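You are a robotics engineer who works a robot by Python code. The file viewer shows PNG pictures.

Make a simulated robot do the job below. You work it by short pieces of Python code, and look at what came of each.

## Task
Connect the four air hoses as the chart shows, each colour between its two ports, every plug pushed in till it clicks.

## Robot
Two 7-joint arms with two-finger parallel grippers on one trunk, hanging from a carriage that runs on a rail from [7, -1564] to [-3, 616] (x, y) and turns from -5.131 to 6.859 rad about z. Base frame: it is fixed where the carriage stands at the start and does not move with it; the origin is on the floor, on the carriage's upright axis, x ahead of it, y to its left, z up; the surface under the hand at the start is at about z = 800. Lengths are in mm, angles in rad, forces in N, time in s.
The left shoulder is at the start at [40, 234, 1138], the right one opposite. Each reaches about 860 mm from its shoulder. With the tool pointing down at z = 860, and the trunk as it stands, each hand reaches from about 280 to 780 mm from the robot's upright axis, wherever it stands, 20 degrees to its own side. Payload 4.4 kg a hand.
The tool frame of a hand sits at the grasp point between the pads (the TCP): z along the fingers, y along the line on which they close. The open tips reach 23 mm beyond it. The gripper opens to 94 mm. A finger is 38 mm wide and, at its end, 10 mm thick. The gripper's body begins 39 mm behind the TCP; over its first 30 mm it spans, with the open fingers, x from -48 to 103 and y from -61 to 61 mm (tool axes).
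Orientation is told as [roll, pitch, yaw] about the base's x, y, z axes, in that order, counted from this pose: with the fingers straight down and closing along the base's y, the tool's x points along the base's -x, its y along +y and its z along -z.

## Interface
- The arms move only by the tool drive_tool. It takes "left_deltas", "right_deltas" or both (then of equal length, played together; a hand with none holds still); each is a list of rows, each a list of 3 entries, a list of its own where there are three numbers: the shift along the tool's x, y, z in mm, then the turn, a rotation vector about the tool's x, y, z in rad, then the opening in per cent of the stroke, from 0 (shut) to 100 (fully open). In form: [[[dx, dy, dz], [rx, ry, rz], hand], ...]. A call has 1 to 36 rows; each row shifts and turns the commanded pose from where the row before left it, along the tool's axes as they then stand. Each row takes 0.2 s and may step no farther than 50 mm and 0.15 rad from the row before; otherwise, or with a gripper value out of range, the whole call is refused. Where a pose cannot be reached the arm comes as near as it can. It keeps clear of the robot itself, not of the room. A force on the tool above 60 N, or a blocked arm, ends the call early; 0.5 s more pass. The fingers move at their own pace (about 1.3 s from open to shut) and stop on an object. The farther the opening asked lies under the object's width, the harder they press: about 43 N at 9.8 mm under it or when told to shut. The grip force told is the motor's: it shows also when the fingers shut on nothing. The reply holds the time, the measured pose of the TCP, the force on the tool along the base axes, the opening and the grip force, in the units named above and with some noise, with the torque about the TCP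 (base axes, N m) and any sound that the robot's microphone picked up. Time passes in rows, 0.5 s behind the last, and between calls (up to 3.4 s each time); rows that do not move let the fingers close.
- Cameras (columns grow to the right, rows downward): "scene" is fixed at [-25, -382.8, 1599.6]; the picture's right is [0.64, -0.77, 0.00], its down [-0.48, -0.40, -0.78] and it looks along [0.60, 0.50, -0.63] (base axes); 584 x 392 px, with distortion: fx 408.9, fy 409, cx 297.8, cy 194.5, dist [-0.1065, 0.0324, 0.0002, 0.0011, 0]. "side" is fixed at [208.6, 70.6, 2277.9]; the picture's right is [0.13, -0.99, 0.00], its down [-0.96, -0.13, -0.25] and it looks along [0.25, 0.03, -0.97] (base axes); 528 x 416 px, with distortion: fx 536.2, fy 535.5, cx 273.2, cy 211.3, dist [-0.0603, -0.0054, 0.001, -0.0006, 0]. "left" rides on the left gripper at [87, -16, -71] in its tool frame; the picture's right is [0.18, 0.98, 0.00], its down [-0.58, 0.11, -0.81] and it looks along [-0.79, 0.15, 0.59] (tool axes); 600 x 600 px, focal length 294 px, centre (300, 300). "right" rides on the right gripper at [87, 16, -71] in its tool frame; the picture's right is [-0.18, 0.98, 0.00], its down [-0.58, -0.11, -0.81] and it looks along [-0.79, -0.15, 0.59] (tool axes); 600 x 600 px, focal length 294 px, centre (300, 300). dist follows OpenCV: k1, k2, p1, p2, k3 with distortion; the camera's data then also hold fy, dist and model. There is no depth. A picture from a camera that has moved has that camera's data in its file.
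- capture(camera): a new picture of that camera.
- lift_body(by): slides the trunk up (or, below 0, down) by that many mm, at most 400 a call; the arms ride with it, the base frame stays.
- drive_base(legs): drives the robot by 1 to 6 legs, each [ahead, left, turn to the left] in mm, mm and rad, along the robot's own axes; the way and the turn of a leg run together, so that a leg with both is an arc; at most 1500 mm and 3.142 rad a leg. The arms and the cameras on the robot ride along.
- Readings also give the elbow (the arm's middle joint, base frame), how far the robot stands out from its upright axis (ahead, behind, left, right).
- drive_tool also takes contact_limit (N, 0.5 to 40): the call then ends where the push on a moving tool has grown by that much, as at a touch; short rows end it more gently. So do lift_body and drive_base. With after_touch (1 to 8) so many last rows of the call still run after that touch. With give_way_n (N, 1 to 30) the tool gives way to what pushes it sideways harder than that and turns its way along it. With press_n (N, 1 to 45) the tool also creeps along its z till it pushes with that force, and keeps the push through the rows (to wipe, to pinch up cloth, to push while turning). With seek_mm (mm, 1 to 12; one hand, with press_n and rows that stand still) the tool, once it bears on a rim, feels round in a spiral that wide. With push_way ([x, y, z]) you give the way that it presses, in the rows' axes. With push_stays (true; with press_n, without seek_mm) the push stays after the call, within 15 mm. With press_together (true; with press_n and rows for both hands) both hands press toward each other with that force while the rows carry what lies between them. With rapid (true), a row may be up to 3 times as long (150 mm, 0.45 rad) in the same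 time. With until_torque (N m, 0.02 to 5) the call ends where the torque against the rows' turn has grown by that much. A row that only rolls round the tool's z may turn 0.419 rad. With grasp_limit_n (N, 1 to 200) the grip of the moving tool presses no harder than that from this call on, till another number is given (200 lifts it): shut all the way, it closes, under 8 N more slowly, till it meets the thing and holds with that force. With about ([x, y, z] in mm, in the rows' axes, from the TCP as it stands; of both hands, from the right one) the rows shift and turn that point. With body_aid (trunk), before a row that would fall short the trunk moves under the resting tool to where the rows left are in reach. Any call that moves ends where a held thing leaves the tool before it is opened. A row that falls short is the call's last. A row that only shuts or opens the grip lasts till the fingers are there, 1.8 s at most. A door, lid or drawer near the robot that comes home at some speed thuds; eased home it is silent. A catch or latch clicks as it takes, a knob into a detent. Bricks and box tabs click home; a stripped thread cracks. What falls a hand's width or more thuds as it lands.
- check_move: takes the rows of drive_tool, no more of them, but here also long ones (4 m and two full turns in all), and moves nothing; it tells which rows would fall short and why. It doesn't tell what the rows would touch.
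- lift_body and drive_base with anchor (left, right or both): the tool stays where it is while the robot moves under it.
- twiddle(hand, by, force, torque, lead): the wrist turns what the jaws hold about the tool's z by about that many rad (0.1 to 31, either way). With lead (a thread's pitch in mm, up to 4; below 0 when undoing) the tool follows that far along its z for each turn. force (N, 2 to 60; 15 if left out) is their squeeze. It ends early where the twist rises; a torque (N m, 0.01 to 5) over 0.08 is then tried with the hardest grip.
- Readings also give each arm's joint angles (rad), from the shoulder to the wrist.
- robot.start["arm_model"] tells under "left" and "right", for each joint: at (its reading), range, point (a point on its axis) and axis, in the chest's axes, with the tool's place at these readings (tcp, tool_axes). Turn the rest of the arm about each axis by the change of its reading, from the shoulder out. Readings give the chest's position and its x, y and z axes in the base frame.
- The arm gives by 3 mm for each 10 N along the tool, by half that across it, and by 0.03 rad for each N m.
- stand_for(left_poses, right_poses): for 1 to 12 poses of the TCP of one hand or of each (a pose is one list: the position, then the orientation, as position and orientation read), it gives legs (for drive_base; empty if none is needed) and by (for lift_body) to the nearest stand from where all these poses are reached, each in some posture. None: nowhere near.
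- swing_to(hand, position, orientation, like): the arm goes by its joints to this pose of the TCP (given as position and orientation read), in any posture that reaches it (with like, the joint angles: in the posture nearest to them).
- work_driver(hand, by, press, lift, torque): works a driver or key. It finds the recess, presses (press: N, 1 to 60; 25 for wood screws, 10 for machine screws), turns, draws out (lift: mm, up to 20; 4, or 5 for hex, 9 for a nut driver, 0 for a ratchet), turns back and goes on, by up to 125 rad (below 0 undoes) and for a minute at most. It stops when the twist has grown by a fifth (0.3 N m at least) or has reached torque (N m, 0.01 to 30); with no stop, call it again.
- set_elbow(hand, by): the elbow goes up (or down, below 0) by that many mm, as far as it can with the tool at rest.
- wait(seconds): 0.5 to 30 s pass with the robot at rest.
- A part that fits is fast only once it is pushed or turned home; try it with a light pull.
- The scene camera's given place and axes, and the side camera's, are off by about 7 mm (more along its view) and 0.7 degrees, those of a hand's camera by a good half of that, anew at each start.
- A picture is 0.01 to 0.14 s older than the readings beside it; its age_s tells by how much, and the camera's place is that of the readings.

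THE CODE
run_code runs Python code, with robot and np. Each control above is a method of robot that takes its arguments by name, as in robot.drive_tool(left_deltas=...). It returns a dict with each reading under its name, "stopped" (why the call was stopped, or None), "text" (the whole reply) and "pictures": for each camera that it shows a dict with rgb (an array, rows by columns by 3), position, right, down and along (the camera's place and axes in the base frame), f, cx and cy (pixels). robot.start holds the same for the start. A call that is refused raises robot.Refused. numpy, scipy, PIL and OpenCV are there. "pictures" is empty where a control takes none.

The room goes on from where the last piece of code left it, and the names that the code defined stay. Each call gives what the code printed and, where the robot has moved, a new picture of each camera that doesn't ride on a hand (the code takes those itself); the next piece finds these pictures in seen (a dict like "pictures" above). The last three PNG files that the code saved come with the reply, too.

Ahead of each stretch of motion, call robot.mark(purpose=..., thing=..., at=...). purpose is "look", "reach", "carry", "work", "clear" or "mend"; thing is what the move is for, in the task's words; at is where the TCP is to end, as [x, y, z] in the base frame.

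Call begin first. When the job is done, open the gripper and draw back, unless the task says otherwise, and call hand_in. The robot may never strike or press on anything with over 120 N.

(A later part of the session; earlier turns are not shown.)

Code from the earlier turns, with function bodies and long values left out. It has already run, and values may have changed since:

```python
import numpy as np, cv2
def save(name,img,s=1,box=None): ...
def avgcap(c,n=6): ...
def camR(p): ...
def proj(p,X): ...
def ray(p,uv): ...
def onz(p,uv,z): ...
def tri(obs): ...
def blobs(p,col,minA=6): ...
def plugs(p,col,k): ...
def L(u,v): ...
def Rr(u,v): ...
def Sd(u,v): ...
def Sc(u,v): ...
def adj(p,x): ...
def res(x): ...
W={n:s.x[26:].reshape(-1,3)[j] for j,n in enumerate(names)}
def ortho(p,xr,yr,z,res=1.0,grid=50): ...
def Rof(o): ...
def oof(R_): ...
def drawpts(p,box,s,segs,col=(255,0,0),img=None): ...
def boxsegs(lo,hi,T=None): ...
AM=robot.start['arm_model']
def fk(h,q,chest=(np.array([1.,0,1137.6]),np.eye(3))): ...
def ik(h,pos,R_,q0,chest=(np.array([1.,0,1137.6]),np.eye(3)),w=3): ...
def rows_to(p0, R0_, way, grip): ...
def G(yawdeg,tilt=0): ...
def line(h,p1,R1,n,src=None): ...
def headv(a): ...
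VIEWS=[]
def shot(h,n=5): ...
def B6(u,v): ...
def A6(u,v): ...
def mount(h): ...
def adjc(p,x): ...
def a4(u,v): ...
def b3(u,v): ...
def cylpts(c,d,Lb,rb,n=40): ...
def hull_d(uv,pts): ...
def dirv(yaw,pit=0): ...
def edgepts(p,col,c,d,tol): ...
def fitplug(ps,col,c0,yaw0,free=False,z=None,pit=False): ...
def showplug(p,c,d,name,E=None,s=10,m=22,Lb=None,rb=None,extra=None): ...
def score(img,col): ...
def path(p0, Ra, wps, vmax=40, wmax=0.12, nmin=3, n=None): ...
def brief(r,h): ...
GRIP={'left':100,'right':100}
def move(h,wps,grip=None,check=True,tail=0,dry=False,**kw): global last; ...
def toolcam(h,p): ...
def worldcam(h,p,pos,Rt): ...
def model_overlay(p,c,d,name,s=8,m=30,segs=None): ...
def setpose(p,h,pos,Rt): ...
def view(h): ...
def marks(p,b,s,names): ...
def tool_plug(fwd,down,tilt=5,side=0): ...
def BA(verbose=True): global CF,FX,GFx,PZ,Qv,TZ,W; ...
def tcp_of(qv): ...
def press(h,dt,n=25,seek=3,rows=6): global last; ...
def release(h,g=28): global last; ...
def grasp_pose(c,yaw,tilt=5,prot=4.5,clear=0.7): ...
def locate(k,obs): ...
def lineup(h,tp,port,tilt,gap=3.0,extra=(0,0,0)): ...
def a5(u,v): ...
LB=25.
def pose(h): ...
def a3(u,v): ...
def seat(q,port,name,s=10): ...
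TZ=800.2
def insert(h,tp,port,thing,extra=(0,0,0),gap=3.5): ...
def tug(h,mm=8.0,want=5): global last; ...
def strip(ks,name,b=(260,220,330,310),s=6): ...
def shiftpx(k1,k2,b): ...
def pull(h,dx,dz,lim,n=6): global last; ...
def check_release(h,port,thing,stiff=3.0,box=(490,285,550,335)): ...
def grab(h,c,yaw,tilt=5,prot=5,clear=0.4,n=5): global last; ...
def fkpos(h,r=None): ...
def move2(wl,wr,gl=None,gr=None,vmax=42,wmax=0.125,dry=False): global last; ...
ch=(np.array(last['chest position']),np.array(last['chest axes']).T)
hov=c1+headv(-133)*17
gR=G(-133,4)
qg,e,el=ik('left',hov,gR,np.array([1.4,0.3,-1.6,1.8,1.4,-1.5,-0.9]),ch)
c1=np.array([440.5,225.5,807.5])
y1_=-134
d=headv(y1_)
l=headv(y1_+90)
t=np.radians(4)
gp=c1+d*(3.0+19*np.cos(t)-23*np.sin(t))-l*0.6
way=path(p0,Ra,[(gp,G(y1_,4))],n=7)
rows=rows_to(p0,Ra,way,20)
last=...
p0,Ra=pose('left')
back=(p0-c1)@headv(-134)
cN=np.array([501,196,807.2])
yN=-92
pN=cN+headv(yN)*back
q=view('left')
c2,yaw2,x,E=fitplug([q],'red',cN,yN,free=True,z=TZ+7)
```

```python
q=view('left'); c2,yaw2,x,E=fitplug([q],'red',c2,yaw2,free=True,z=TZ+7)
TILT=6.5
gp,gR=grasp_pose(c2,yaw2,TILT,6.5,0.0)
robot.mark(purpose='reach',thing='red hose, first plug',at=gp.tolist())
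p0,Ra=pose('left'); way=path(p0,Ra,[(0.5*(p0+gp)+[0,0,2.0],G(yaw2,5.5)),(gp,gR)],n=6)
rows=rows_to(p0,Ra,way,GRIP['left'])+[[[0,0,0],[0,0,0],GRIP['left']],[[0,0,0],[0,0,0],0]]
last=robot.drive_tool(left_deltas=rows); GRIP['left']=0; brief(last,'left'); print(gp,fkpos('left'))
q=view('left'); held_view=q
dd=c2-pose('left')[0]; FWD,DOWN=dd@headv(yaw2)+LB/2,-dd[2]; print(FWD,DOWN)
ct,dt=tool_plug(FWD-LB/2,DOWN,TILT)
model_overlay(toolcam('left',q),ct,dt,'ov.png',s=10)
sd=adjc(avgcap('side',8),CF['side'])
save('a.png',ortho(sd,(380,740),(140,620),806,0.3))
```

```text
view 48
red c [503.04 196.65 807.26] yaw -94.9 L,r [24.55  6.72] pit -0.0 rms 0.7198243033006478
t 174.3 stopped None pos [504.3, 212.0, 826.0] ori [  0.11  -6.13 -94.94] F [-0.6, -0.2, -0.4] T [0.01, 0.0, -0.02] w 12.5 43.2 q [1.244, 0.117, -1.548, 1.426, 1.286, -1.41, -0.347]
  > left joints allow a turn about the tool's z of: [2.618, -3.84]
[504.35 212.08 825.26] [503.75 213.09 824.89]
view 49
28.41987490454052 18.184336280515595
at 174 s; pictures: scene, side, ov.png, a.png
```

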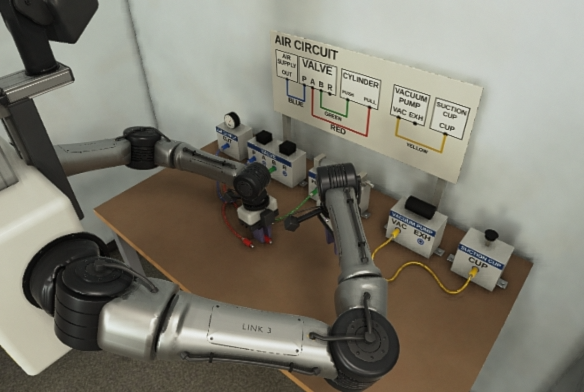

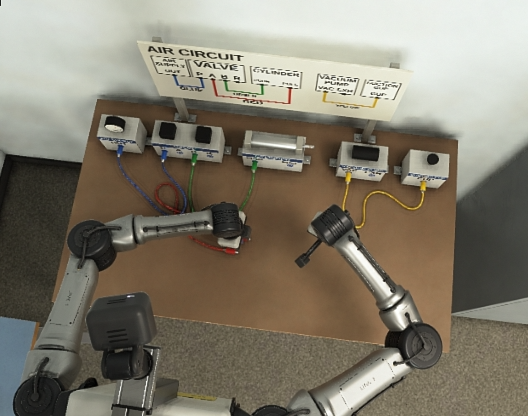

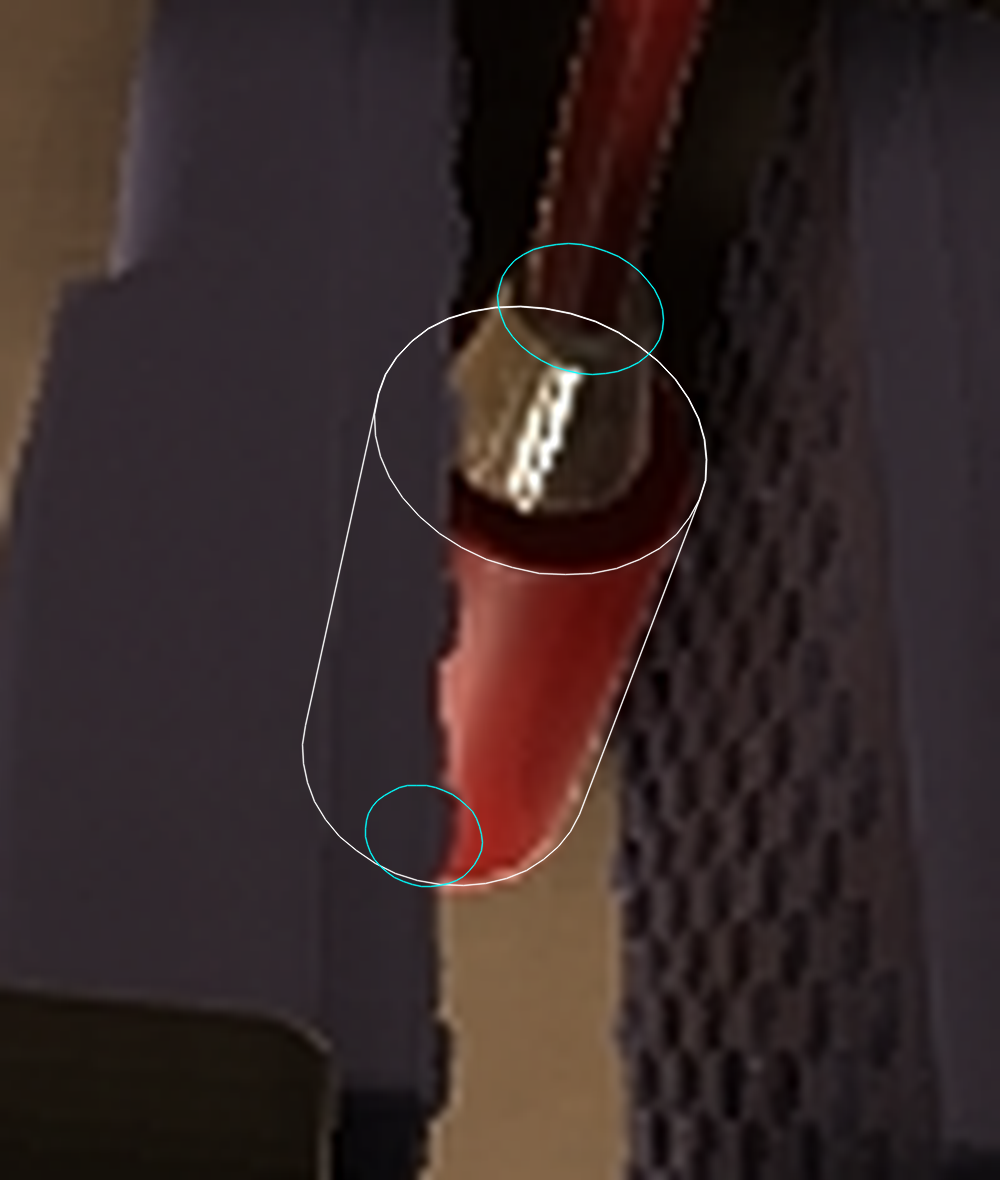

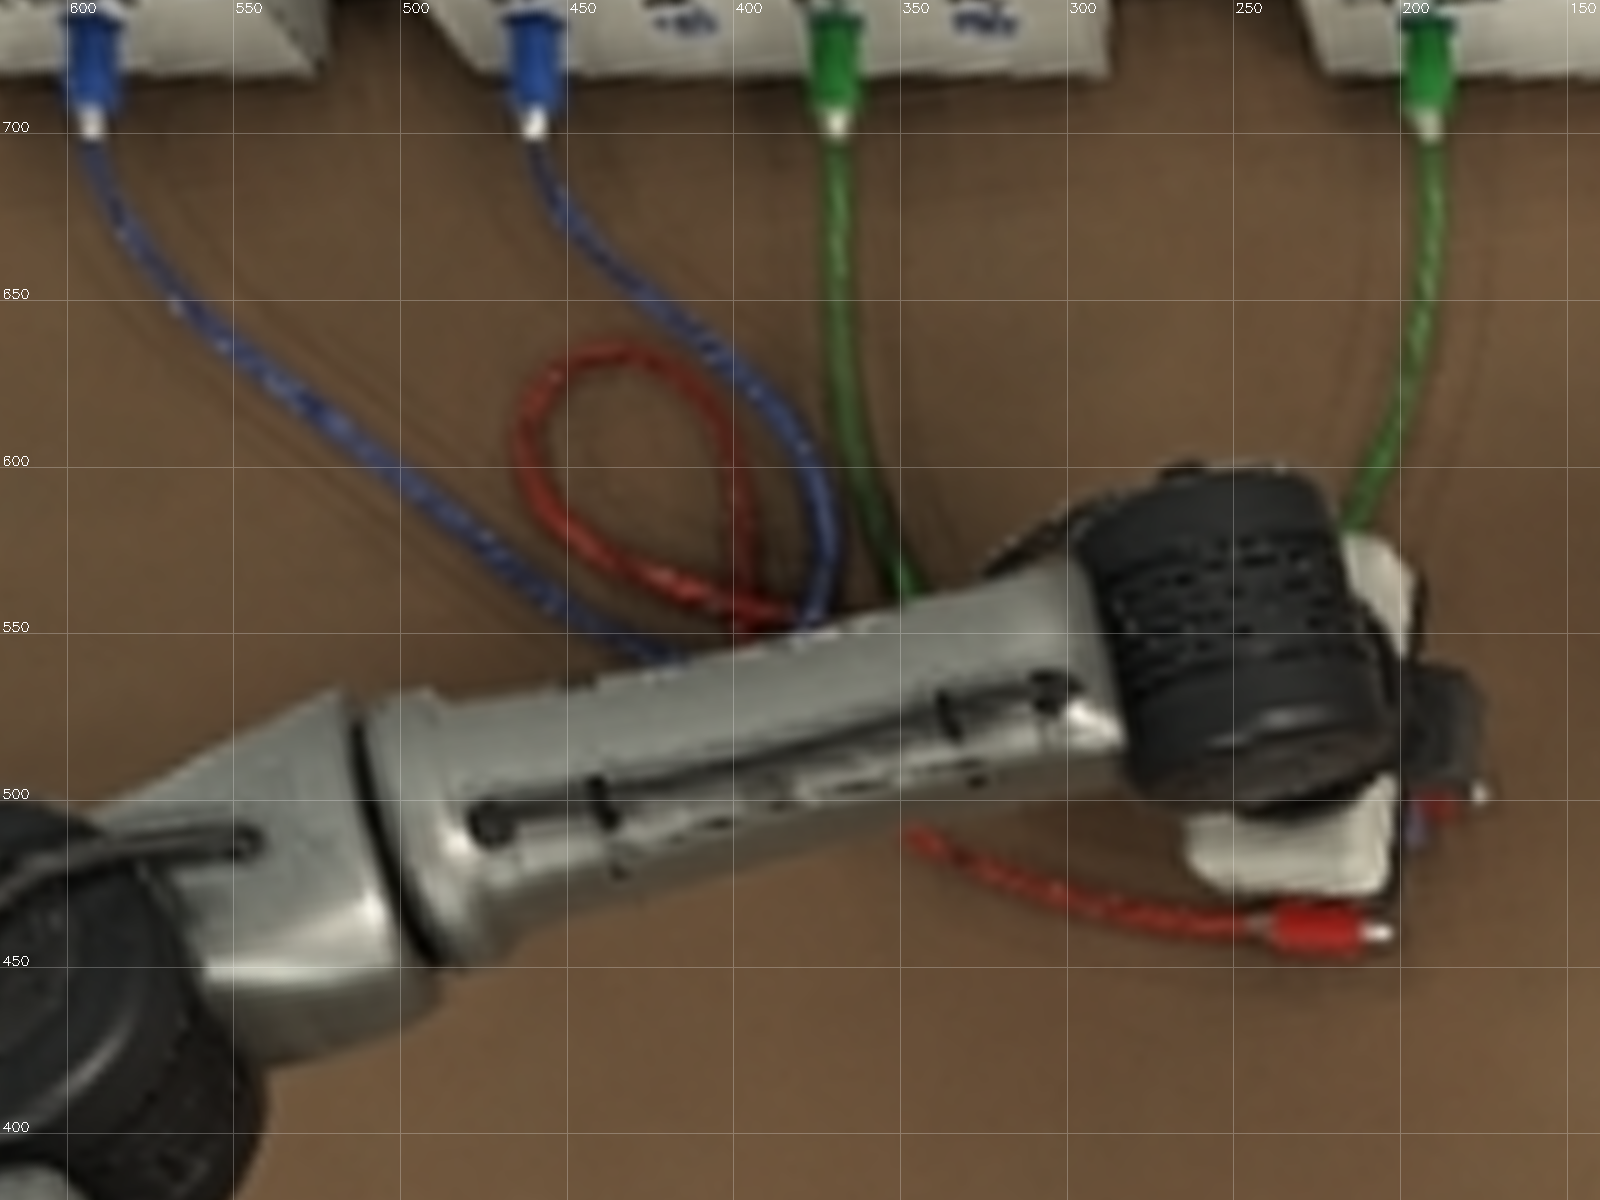

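```python
TILT=6.2; ct,dt=tool_plug(FWD-LB/2,DOWN,TILT)
p0,Ra=pose('left')
pre=np.array([FX-FWD-10-22,W['A'][1]-4,PZ+DOWN+1.5])
wps=[(p0+[4,2,40],G(-88,TILT)),(np.array([585,262,900.]),G(-48,TILT)),(np.array([632,350,902.]),G(-12,TILT)),(pre+[-10,-6,20],G(-1,TILT)),(pre,G(0,TILT))]
robot.mark(purpose='carry',thing='red hose plug to the valve port A',at=[FX-FWD,float(W['A'][1]),PZ+DOWN])
move('left',wps+[(pre+[42,4,0],G(0,TILT))],dry=True)
move('left',wps,vmax=24,wmax=0.11)
q=view('left'); print(pose('left')[0]); save('a.png',q['rgb'],2)
save('b.png',marks(q,(0,190,600,370),3,list(W)))
model_overlay(toolcam('left',q),ct,dt,'ov.png',s=8);
```

```text
21 every row is in reach
t 179.4 stopped None pos [660.0, 399.7, 863.2] ori [-0.17 -6.19 -0.34] F [0.8, -0.8, -0.9] T [0.03, 0.0, -0.01] w 12.5 43.0 q [1.281, 0.311, -1.36, 1.122, 1.196, -1.478, 0.778]
  > left joints allow a turn about the tool's z of: [3.84, -2.269]
  aim [659.27 401.58 863.75] [ 0.  -6.2  0. ]
view 50
[659.74 400.08 863.06]
at 179 s; pictures: scene, side, a.png, b.png, ov.png
```

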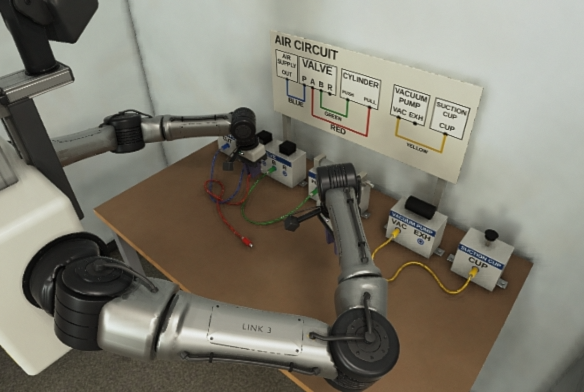

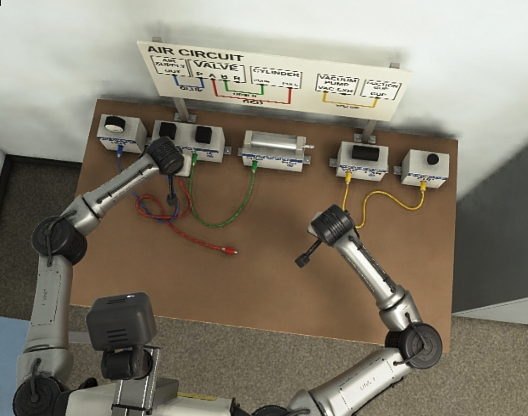

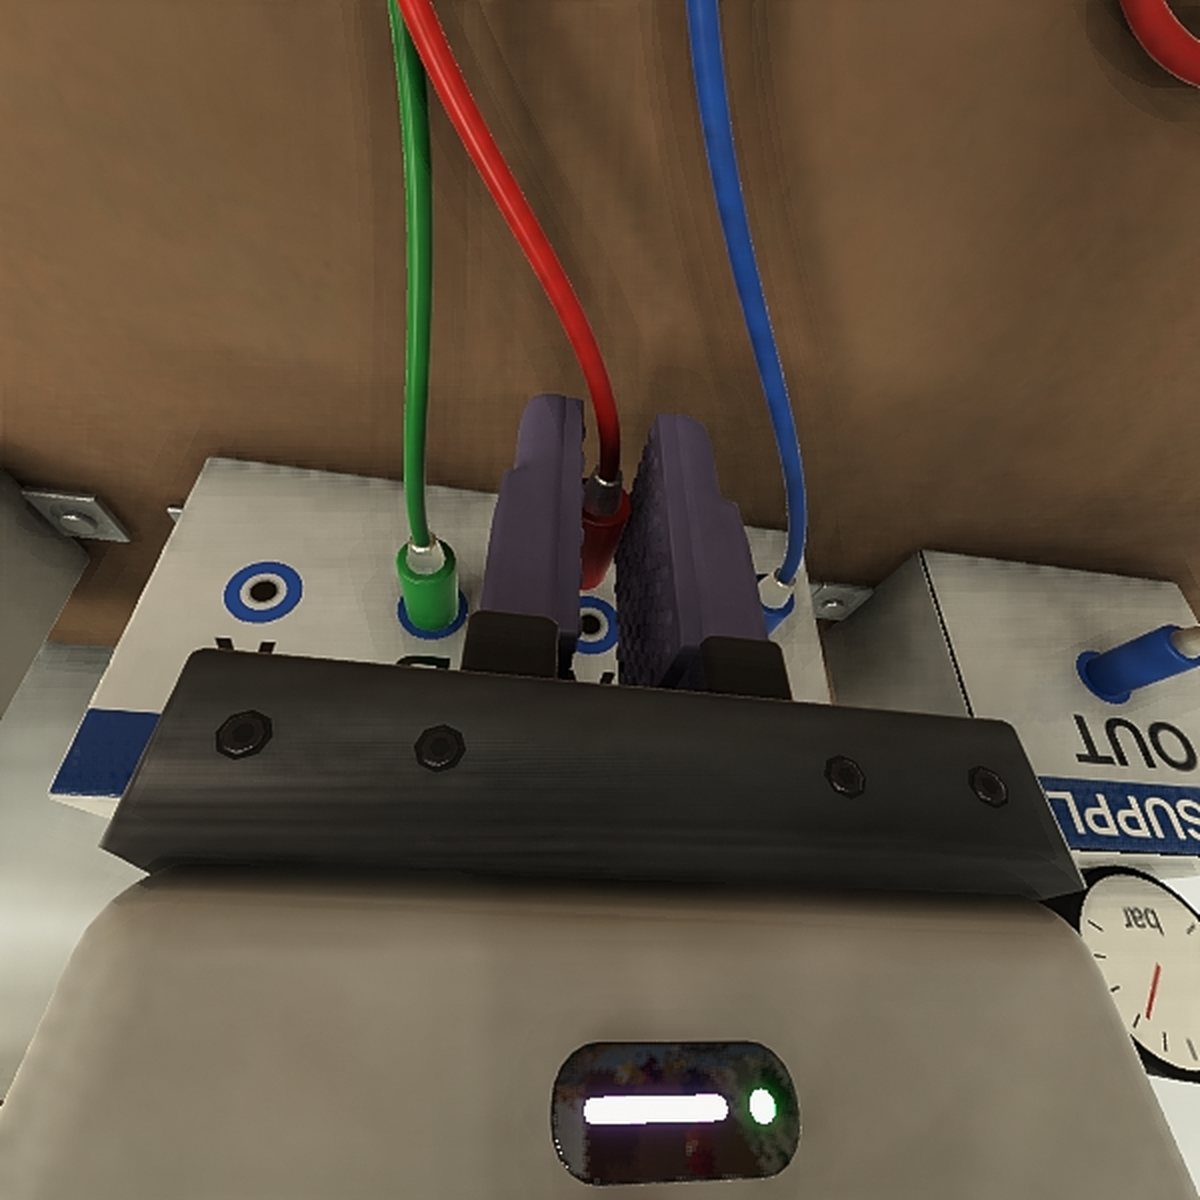

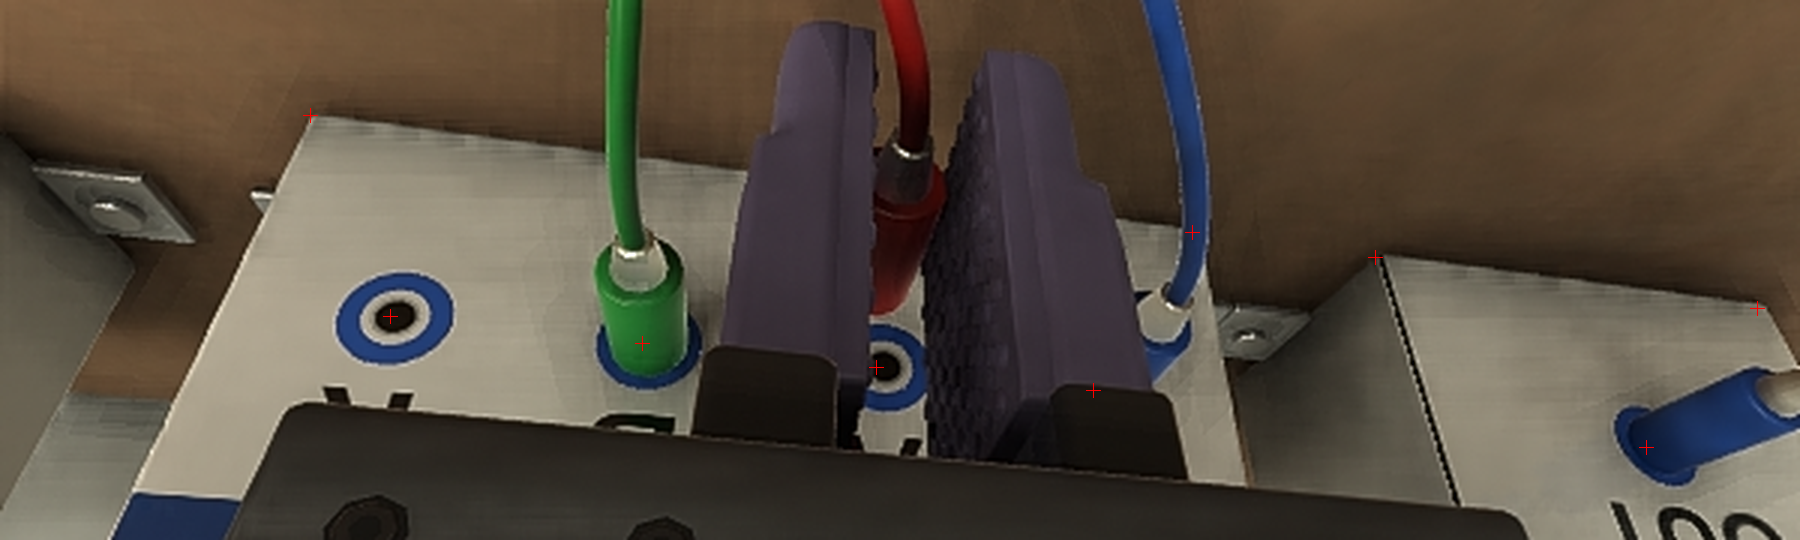

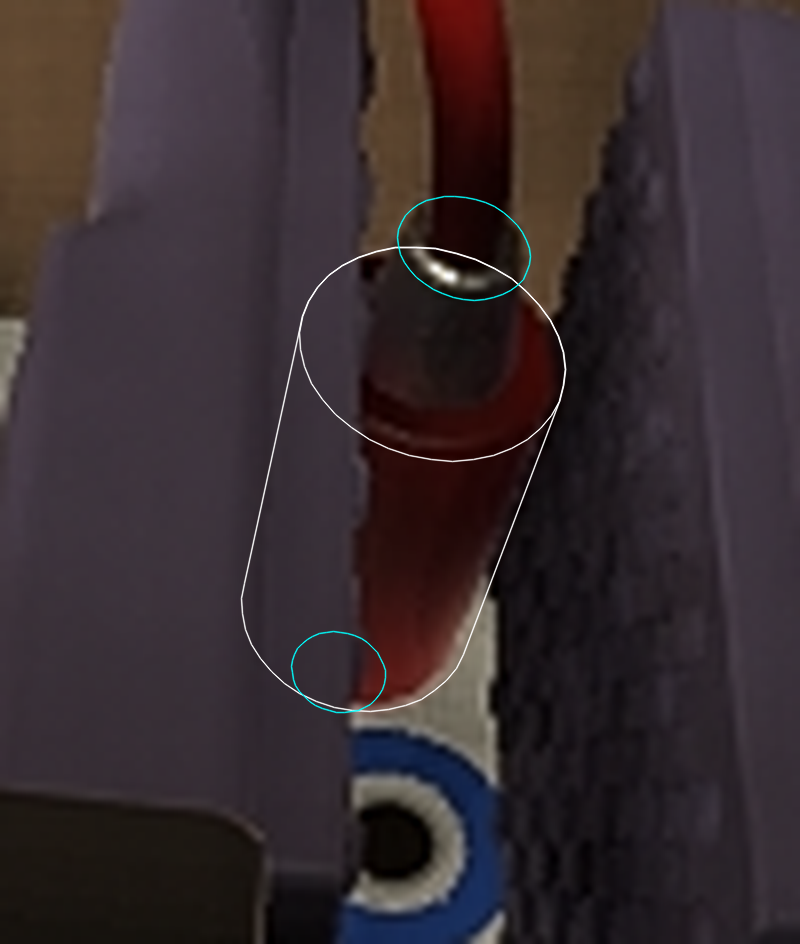

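```python
tp=locate('v50',dict(R=a3(394,316),A=a3(884,367),valveBR=a3(313,115),supBR=a3(1382,254),supBL=a3(1763,303)))
q=insert('left',tp,'A','red plug',gap=3.0)
```

```text
res px [ 0.31  0.26 -0.38 -0.37 -0.05 -0.13 -0.25  0.06  0.23  0.18] tcp by picture [660.73 398.87 863.03] [ 0.07 -6.19 -0.42] vs reading [ 1.   -1.21 -0.03]
shift [17.54  6.71 -0.86]
t 180.7 stopped None pos [677.4, 406.9, 863.1] ori [-0.11 -6.13  0.11] F [0.4, -0.6, -1.2] T [0.02, 0.02, -0.01] w 12.5 42.9 q [1.29, 0.278, -1.351, 1.012, 1.199, -1.463, 0.712]
  > left joints allow a turn about the tool's z of: [3.665, -2.967]
  aim [677.27 406.79 862.2 ] [ 0.  -6.2  0. ]
  target [678.27 405.58 862.17] fk [677.62 408.37 861.63]
err [0.23 0.85 0.16]
t 185.5 stopped stopped in row 6 (left hand): it sank and bears again, or is held from two sides; the commanded pose is now the measured one pos [690.4, 406.6, 863.4] ori [-0.4  -4.76  0.4 ] F [-13.0, -0.4, 1.2] T [-0.01, -0.18, 0.05] w 12.5 43.0 q [1.306, 0.225, -1.335, 0.89, 1.216, -1.468, 0.644]
  > left joints allow a turn about the tool's z of: [3.665, -2.443]
  > the left tool went since the first touch: [7.1, -0.3, 0.9]
  > heard: snap
  > stopped in row 6 (left hand): it sank and bears again, or is held from two sides; the commanded pose is now the measured one
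view 51
[689.99 406.37 863.79]
at 185 s; pictures: scene, side, c.png
```

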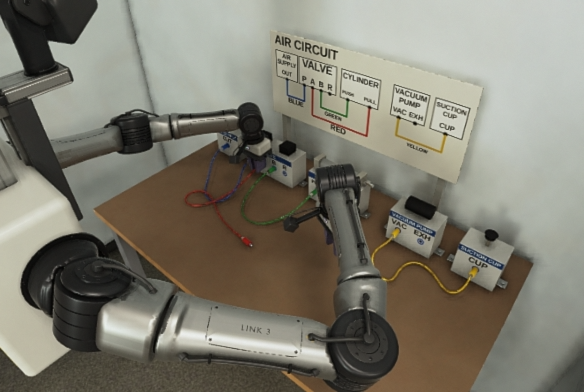

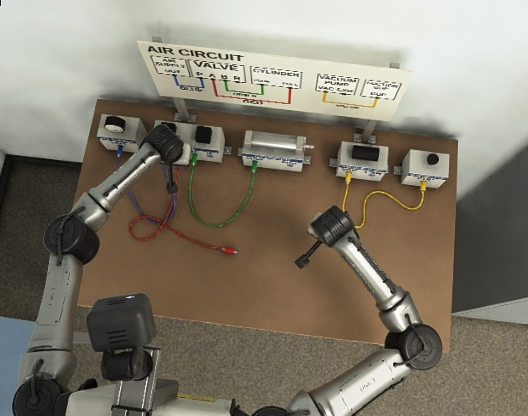

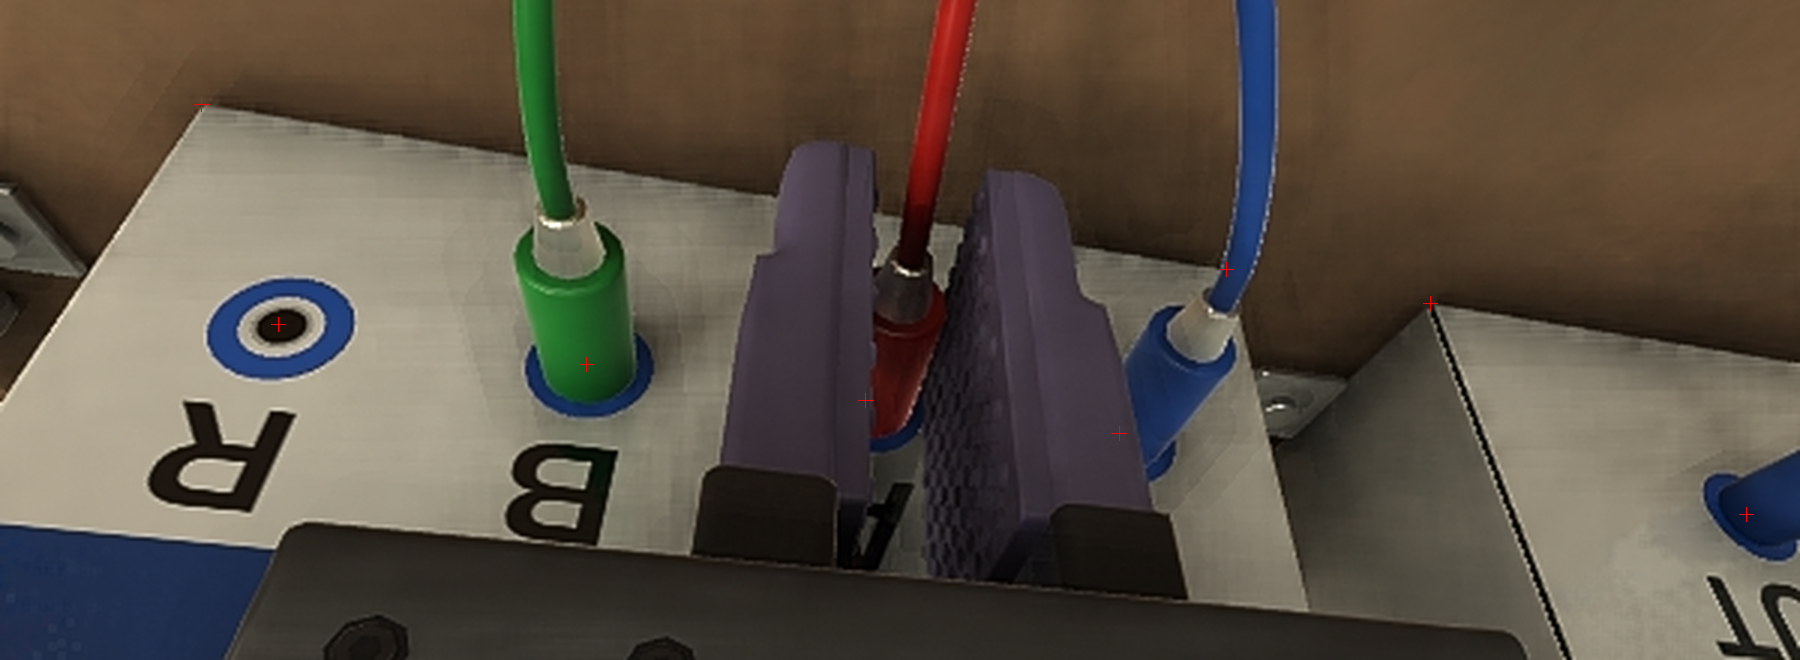

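```python
print(pose('left'),pose('right'))
print(W)
```

```text
(array([689.99, 406.37, 863.79]), array([[-1.  , -0.01,  0.08],
       [-0.01,  1.  , -0.01],
       [-0.08, -0.01, -1.  ]])) (array([507.64, -30.84, 948.25]), array([[-0.91,  0.42,  0.08],
       [ 0.42,  0.91, -0.04],
       [-0.09,  0.  , -1.  ]]))
{'OUT': array([719.61, 579.54, 843.91]), 'P': array([719.55, 449.97, 844.02]), 'A': array([719.54, 405.58, 843.99]), 'B': array([719.47, 361.51, 844.09]), 'R': array([719.25, 317.46, 844.13]), 'PUSH': array([719.78, 189.13, 844.11]), 'PULL': array([719.65,  88.09, 844.02]), 'VAC': array([719.8 , -78.26, 844.12]), 'EXH': array([ 719.65, -144.13,  844.12]), 'CUP': array([ 719.71, -290.77,  844.13]), 'valveBR': array([720.12, 289.28, 800.06]), 'valveBL': array([719.32, 477.83, 800.42]), 'cylBL': array([719.51, 222.43, 800.37]), 'cylBR': array([719.95,  54.18, 800.34]), 'vacBL': array([719.78, -47.16, 800.29]), 'vacBR': array([ 719.96, -175.62,  800.21]), 'cupBL': array([ 720.  , -236.48,  800.23]), 'cupBR': array([ 719.69, -345.03,  800.21]), 'supBR': array([719.91, 524.91, 800.27]), 'supBL': array([719.64, 633.2 , 800.31]), 'valveTR': array([719.68, 289.38, 897.68]), 'g1': array([506.23, 524.51, 807.26]), 'g2': array([466.65, 520.48, 807.21]), 'b1': array([495.78, 111.79, 807.08]), 'b2': array([457.29, 121.5 , 807.32]), 'y1': array([551.18,  43.49, 807.03]), 'y2': array([519.28,  19.9 , 807.02]), 'r1': array([416.84,  57.1 , 807.22]), 'r2': array([379.02,  43.96, 807.22])}
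at 185 s; pictures: none, as the robot has not moved
```

```python
print(last['left_wrist_force'], len(VIEWS))
ok=check_release('left','A','red plug',stiff=2.5,box=(55,235,125,325)); print(ok)
```

```text
[-13.0, -0.4, 1.2] 52
t 186.8 stopped None pos [690.4, 406.6, 863.5] ori [-0.4  -4.7   0.23] F [7.6, -0.2, -6.1] T [-0.03, 0.09, -0.03] w 12.5 42.8 q [1.299, 0.236, -1.333, 0.913, 1.213, -1.473, 0.656]
  > left joints allow a turn about the tool's z of: [3.665, -2.443]
view 52
picture shift [0.1  0.13]
t 188.4 stopped None pos [688.2, 407.5, 863.1] ori [-0.4  -4.81  0.23] F [-0.3, 0.3, -0.2] T [-0.02, -0.01, 0.0] w 26.4 0.0 q [1.299, 0.236, -1.332, 0.913, 1.211, -1.473, 0.654]
  > left joints allow a turn about the tool's z of: [3.665, -2.443]
view 53
True
at 188 s; pictures: scene, side, ov.png
```

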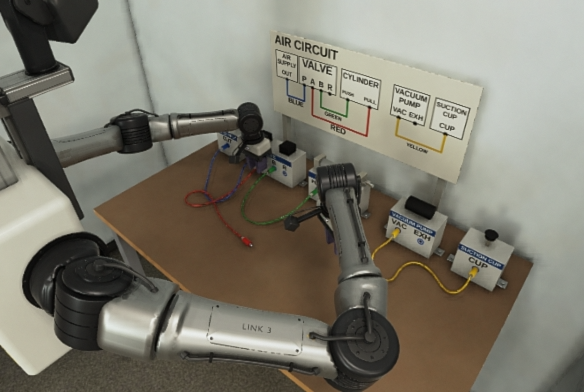

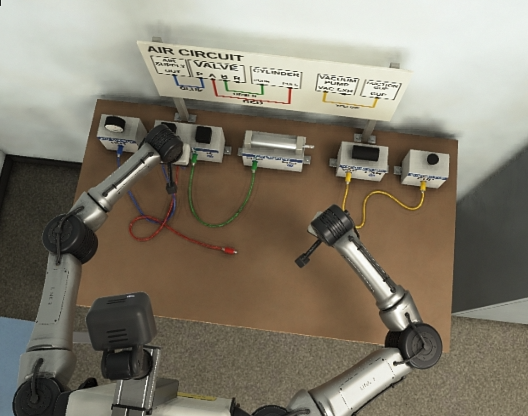

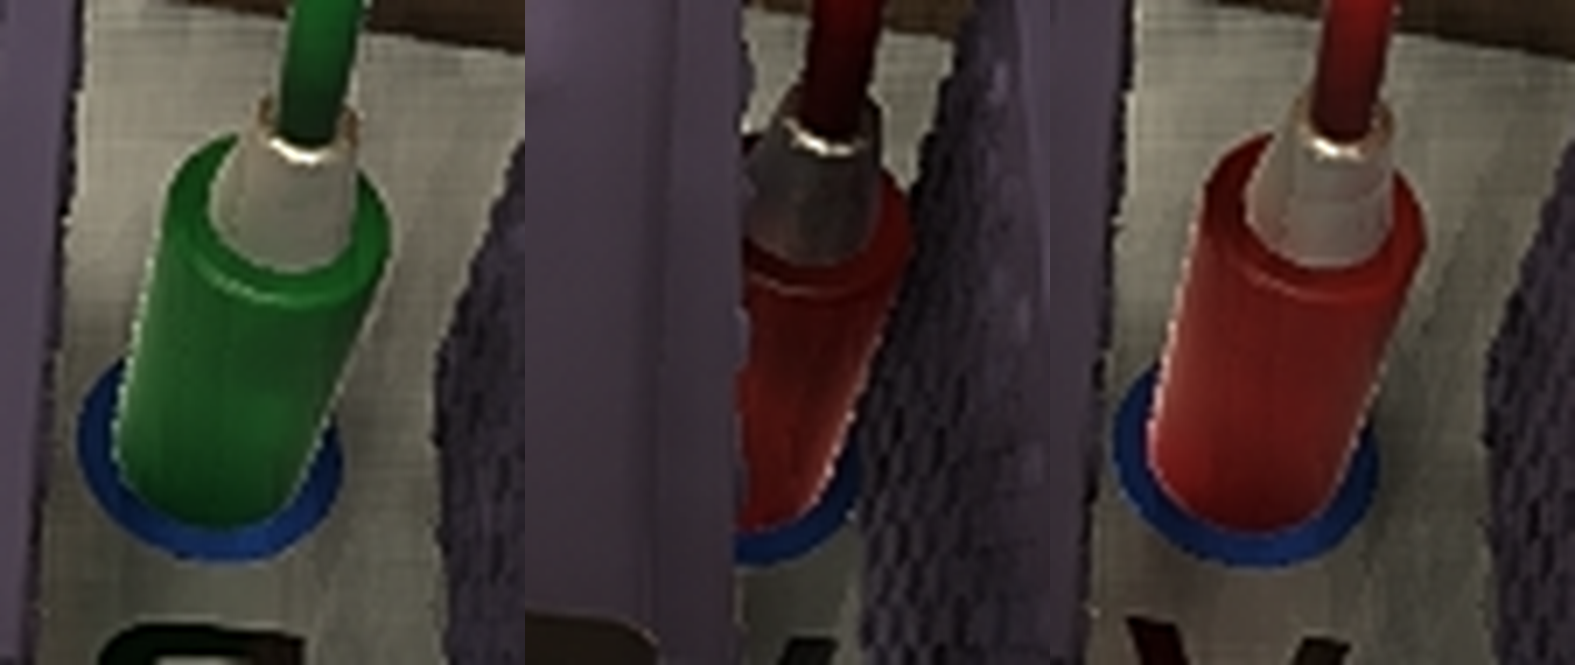

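```python
ps=adjc(avgcap('side',8),CF['side']); pc=adjc(avgcap('scene',8),CF['scene'])
save('o.png',ortho(ps,(330,780),(-50,650),806,0.6))
c,yaw,x,E=fitplug([ps,pc],'red',(461,223),-93,free=False,z=TZ+7)
gp,gR=grasp_pose(c,yaw,6,6,0)
print(gp)
print({k:v for k,v in last.items() if k not in('text','pictures')})
```

```text
red c [462.19 230.65 807.26] yaw -98.1 L,r [24.98  6.21] pit -0.0 rms 0.43811860279850584
[464.28 245.3  825.12]
{'stopped': None, 'time': 188.4, 'left_position': [688.2, 407.5, 863.1], 'left_orientation': [-0.007, -0.084, 0.004], 'left_wrist_force': [-0.3, 0.3, -0.2], 'left_mean force': [0.31, -0.45, -0.35], 'left_torque': [-0.02, -0.01, 0.0], 'left_width': 26.4, 'left_gripper_force': 0.0, 'left_joint angles': [1.299, 0.236, -1.332, 0.913, 1.211, -1.473, 0.654], 'left_elbow': [398.0, 582.1, 1043.1], 'right_position': [510.0, -30.3, 949.1], 'right_orientation': [0.002, -0.089, -0.431], 'right_wrist_force': [-0.7, -0.2, 0.2], 'right_mean force': [0.27, 0.25, 0.08], 'right_torque': [0.03, -0.01, -0.03], 'right_width': 26.2, 'right_gripper_force': 0.1, 'right_joint angles': [1.124, 0.969, -1.052, 1.88, 1.288, -1.752, 1.246], 'right_elbow': [258.6, -240.7, 1049.5], "left joints allow a turn about the tool's z of": [3.665, -2.443], 'trunk travel left (down, up)': [-273.0, 497.0], 'robot x, y, heading': [-0.7, 286.8, 0.004], 'stands out': [736.0, 94.0, 372.0, 609.0], 'chest position': [-1.7, 286.2, 1136.9], 'chest axes': [[1.0, 0.0027, 0.0001], [-0.0027, 1.0, 0.0], [-0.0001, 0.0, 1.0]]}
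at 188 s; pictures: o.png
```

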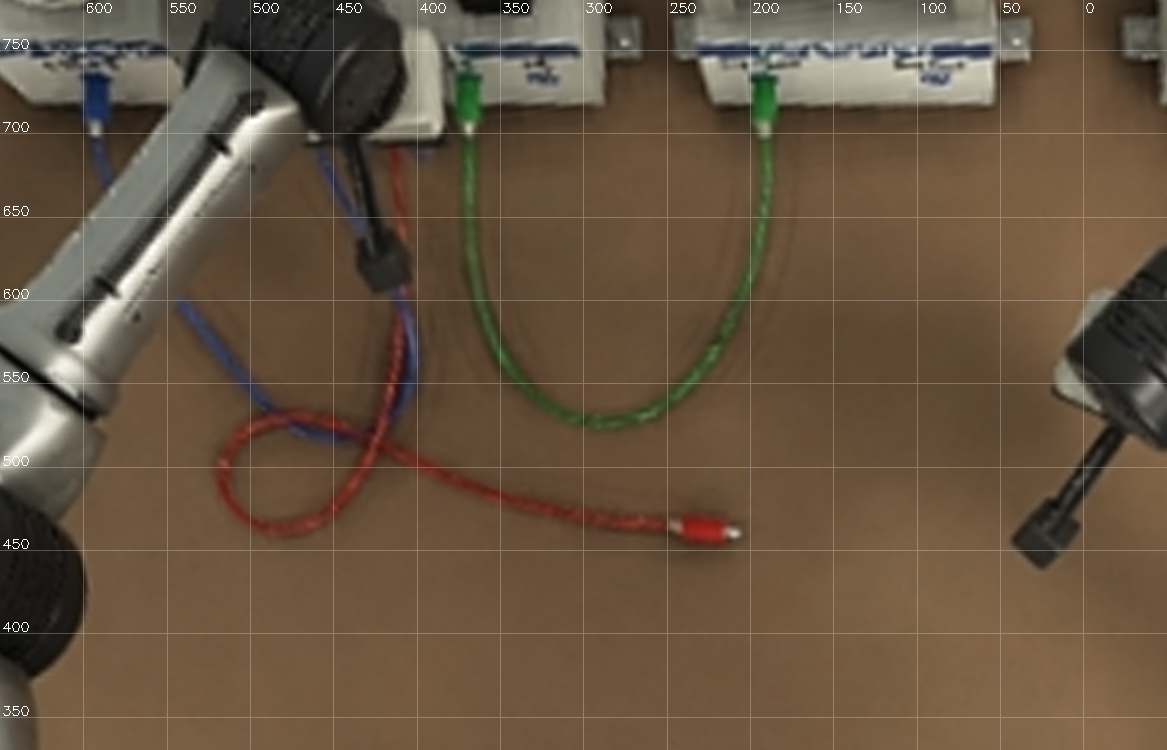

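```python
ch=(np.array(last['chest position']),np.array(last['chest axes']).T)
for h in ('left','right'):
    q=np.array(last[h+'_joint angles']); print(h,AM[h]['range'])
    for pos,R_ in [((560,330,930),G(-45,6)),(gp+[0,0,28],gR),(gp,gR),((520,190,920),G(-60,6)),((620,110,900),G(-10,6)),((692,88,862),G(0,6))]:
        for it in range(4): q,e,el=ik(h,np.array(pos,float),R_,q,ch)
        print(np.round(pos),np.round(q,2),round(e,1),np.round(el))
p0,_=pose('left')
w=move('left',[(p0+[-14,0,38],G(0,5)),((600,370,945),G(-25,6)),((500,280,915),G(-80,6)),(gp+[0,0,28],gR)],dry=True)
w=move('right',[((490,150,930),G(-70,6)),(gp+[0,0,28],gR),(gp,gR)],dry=True)
save('z.png',ortho(ps,(430,720),(340,620),806,0.3))
save('zz.png',pc['rgb'],6,(170,130,330,260))
```

```text
left [[-1.15192, 2.96706], [-0.40143, 2.56563], [-2.56563, 2.56563], [0.03491, 2.51327], [-2.86234, 2.86234], [-2.00713, 2.00713], [-3.00197, 3.00197]]
[560 330 930] [ 1.34  0.36 -1.36  1.56  1.31 -1.59  0.37] 0.0 [ 390.  626. 1059.]
[464. 245. 853.] [ 1.25  0.24 -1.52  1.68  1.29 -1.48 -0.29] 0.0 [ 390.  580. 1021.]
[464. 245. 825.] [ 1.21  0.23 -1.55  1.65  1.25 -1.44 -0.3 ] 0.0 [ 386.  578. 1007.]
[520 190 920] [ 1.34  0.06 -1.41  1.42  1.29 -1.57  0.28] 0.0 [ 404.  512. 1055.]
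[620 110 900] [ 1.44 -0.4  -1.57  0.47  1.4  -1.4   0.71] 5.6 [ 368.  347. 1093.]
[692  88 862] [ 1.39 -0.4  -1.57  0.38  1.35 -1.26  0.81] 71.1 [ 365.  347. 1076.]
right [[-1.15192, 2.96706], [-0.40143, 2.56563], [-2.56563, 2.56563], [0.03491, 2.51327], [-2.86234, 2.86234], [-2.00713, 2.00713], [-3.00197, 3.00197]]
[560 330 930] [ 1.24  0.06 -1.21  1.34  1.06 -1.85  1.93] 0.0 [ 398.   59. 1027.]
[464. 245. 853.] [ 0.91  0.28 -1.09  1.77  0.95 -2.01  2.94] 0.0 [339. -25. 924.]
[464. 245. 825.] [ 0.88  0.29 -1.12  1.74  0.91 -1.95  2.92] 0.0 [331. -27. 915.]
[520 190 920] [ 1.1   0.41 -1.1   1.74  1.09 -1.95  2.18] 0.0 [362. -72. 990.]
[620 110 900] [ 1.19  0.51 -1.17  1.42  1.12 -1.66  0.98] 0.0 [ 361. -104. 1023.]
[692  88 862] [ 1.23  0.37 -1.2   0.98  1.12 -1.5   0.55] 0.0 [ 382.  -57. 1028.]
21 every row is in reach
17 every row is in reach
at 188 s; pictures: scene, side, z.png, zz.png
```

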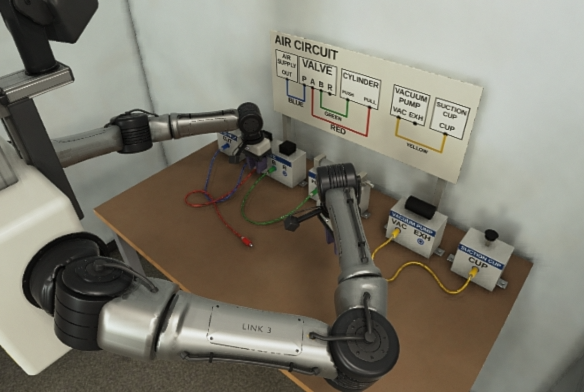

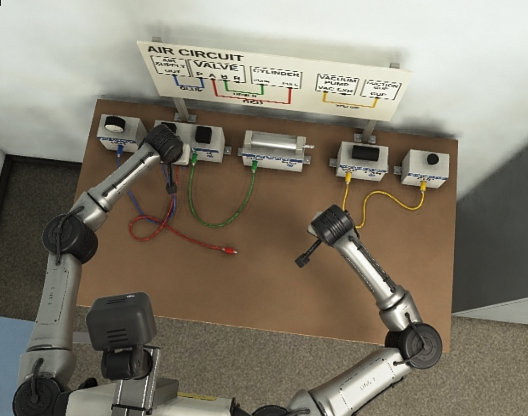

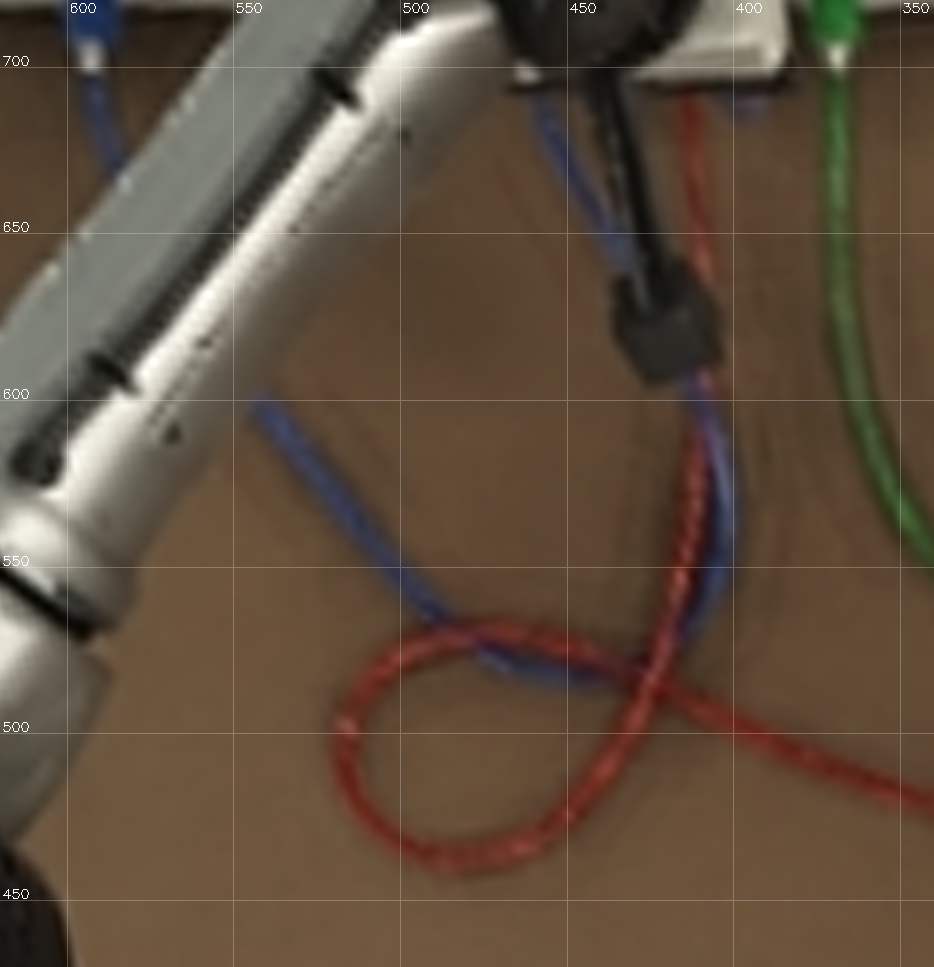

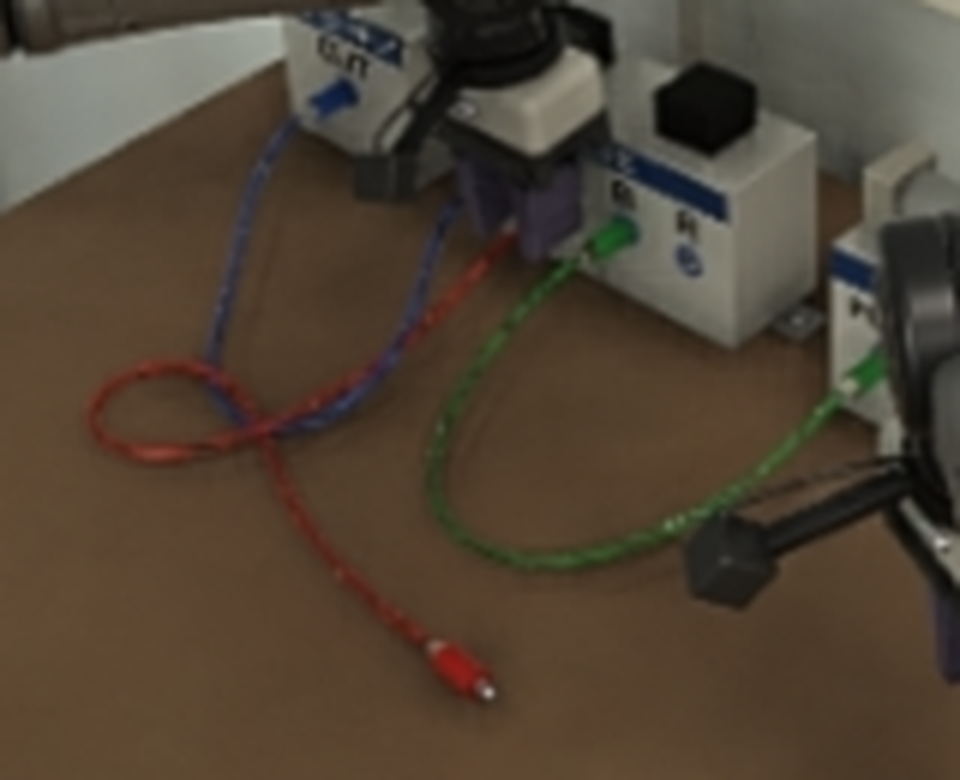

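```python
p0,_=pose('left')
robot.mark(purpose='clear',thing='red plug in A',at=[570,540,970])
move('left',[(p0+[-14,0,38],G(0,5)),((630,450,950),G(5,5)),((570,540,970),G(15,5))])
ps=adjc(avgcap('side',8),CF['side']); pc=adjc(avgcap('scene',8),CF['scene'])
c,yaw,x,E=fitplug([ps,pc],'red',(462,230),-96,free=False,z=TZ+7)
gp,gR=grasp_pose(c,yaw,6,6,0)
robot.mark(purpose='reach',thing='free red plug',at=gp.tolist())
move('right',[((490,150,930),G(-70,6)),(gp+[0,0,28],gR)],grip=36)
q=view('right')
c2,yaw2,x2,E=fitplug([q],'red',c[:2],yaw,free=True,z=TZ+7)
model_overlay(q,c2,headv(yaw2),'ov.png'); save('h.png',q['rgb'],1.5)
```

```text
t 190.6 stopped None pos [567.7, 539.4, 971.9] ori [-0.06 -5.39 15.3 ] F [-0.3, -0.4, -0.6] T [0.04, 0.04, -0.01] w 26.4 0.0 q [1.318, 0.761, -1.21, 1.679, 1.318, -1.73, 1.115]
  > left joints allow a turn about the tool's z of: [4.014, -1.92]
  aim [570. 540. 970.] [ 0. -5. 15.]
red c [462.15 230.52 807.26] yaw -97.8 L,r [24.97  6.23] pit -0.0 rms 0.43779495851038924
t 194.1 stopped None pos [465.2, 245.7, 850.3] ori [ -0.11  -6.3  -98.09] F [0.2, 0.5, -0.2] T [0.01, 0.01, 0.03] w 33.8 0.1 q [1.035, 0.333, -1.248, 1.77, 1.08, -1.888, 3.011]
  > right joints allow a turn about the tool's z of: [0.0, -6.109]
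  aim [464.17 245.19 853.12] [ -0.    -6.   -97.82]
view 54
red c [461.97 229.66 807.26] yaw -97.8 L,r [24.65  6.26] pit -0.0 rms 0.3151620916872973
at 194 s; pictures: scene, side, ov.png, h.png
```

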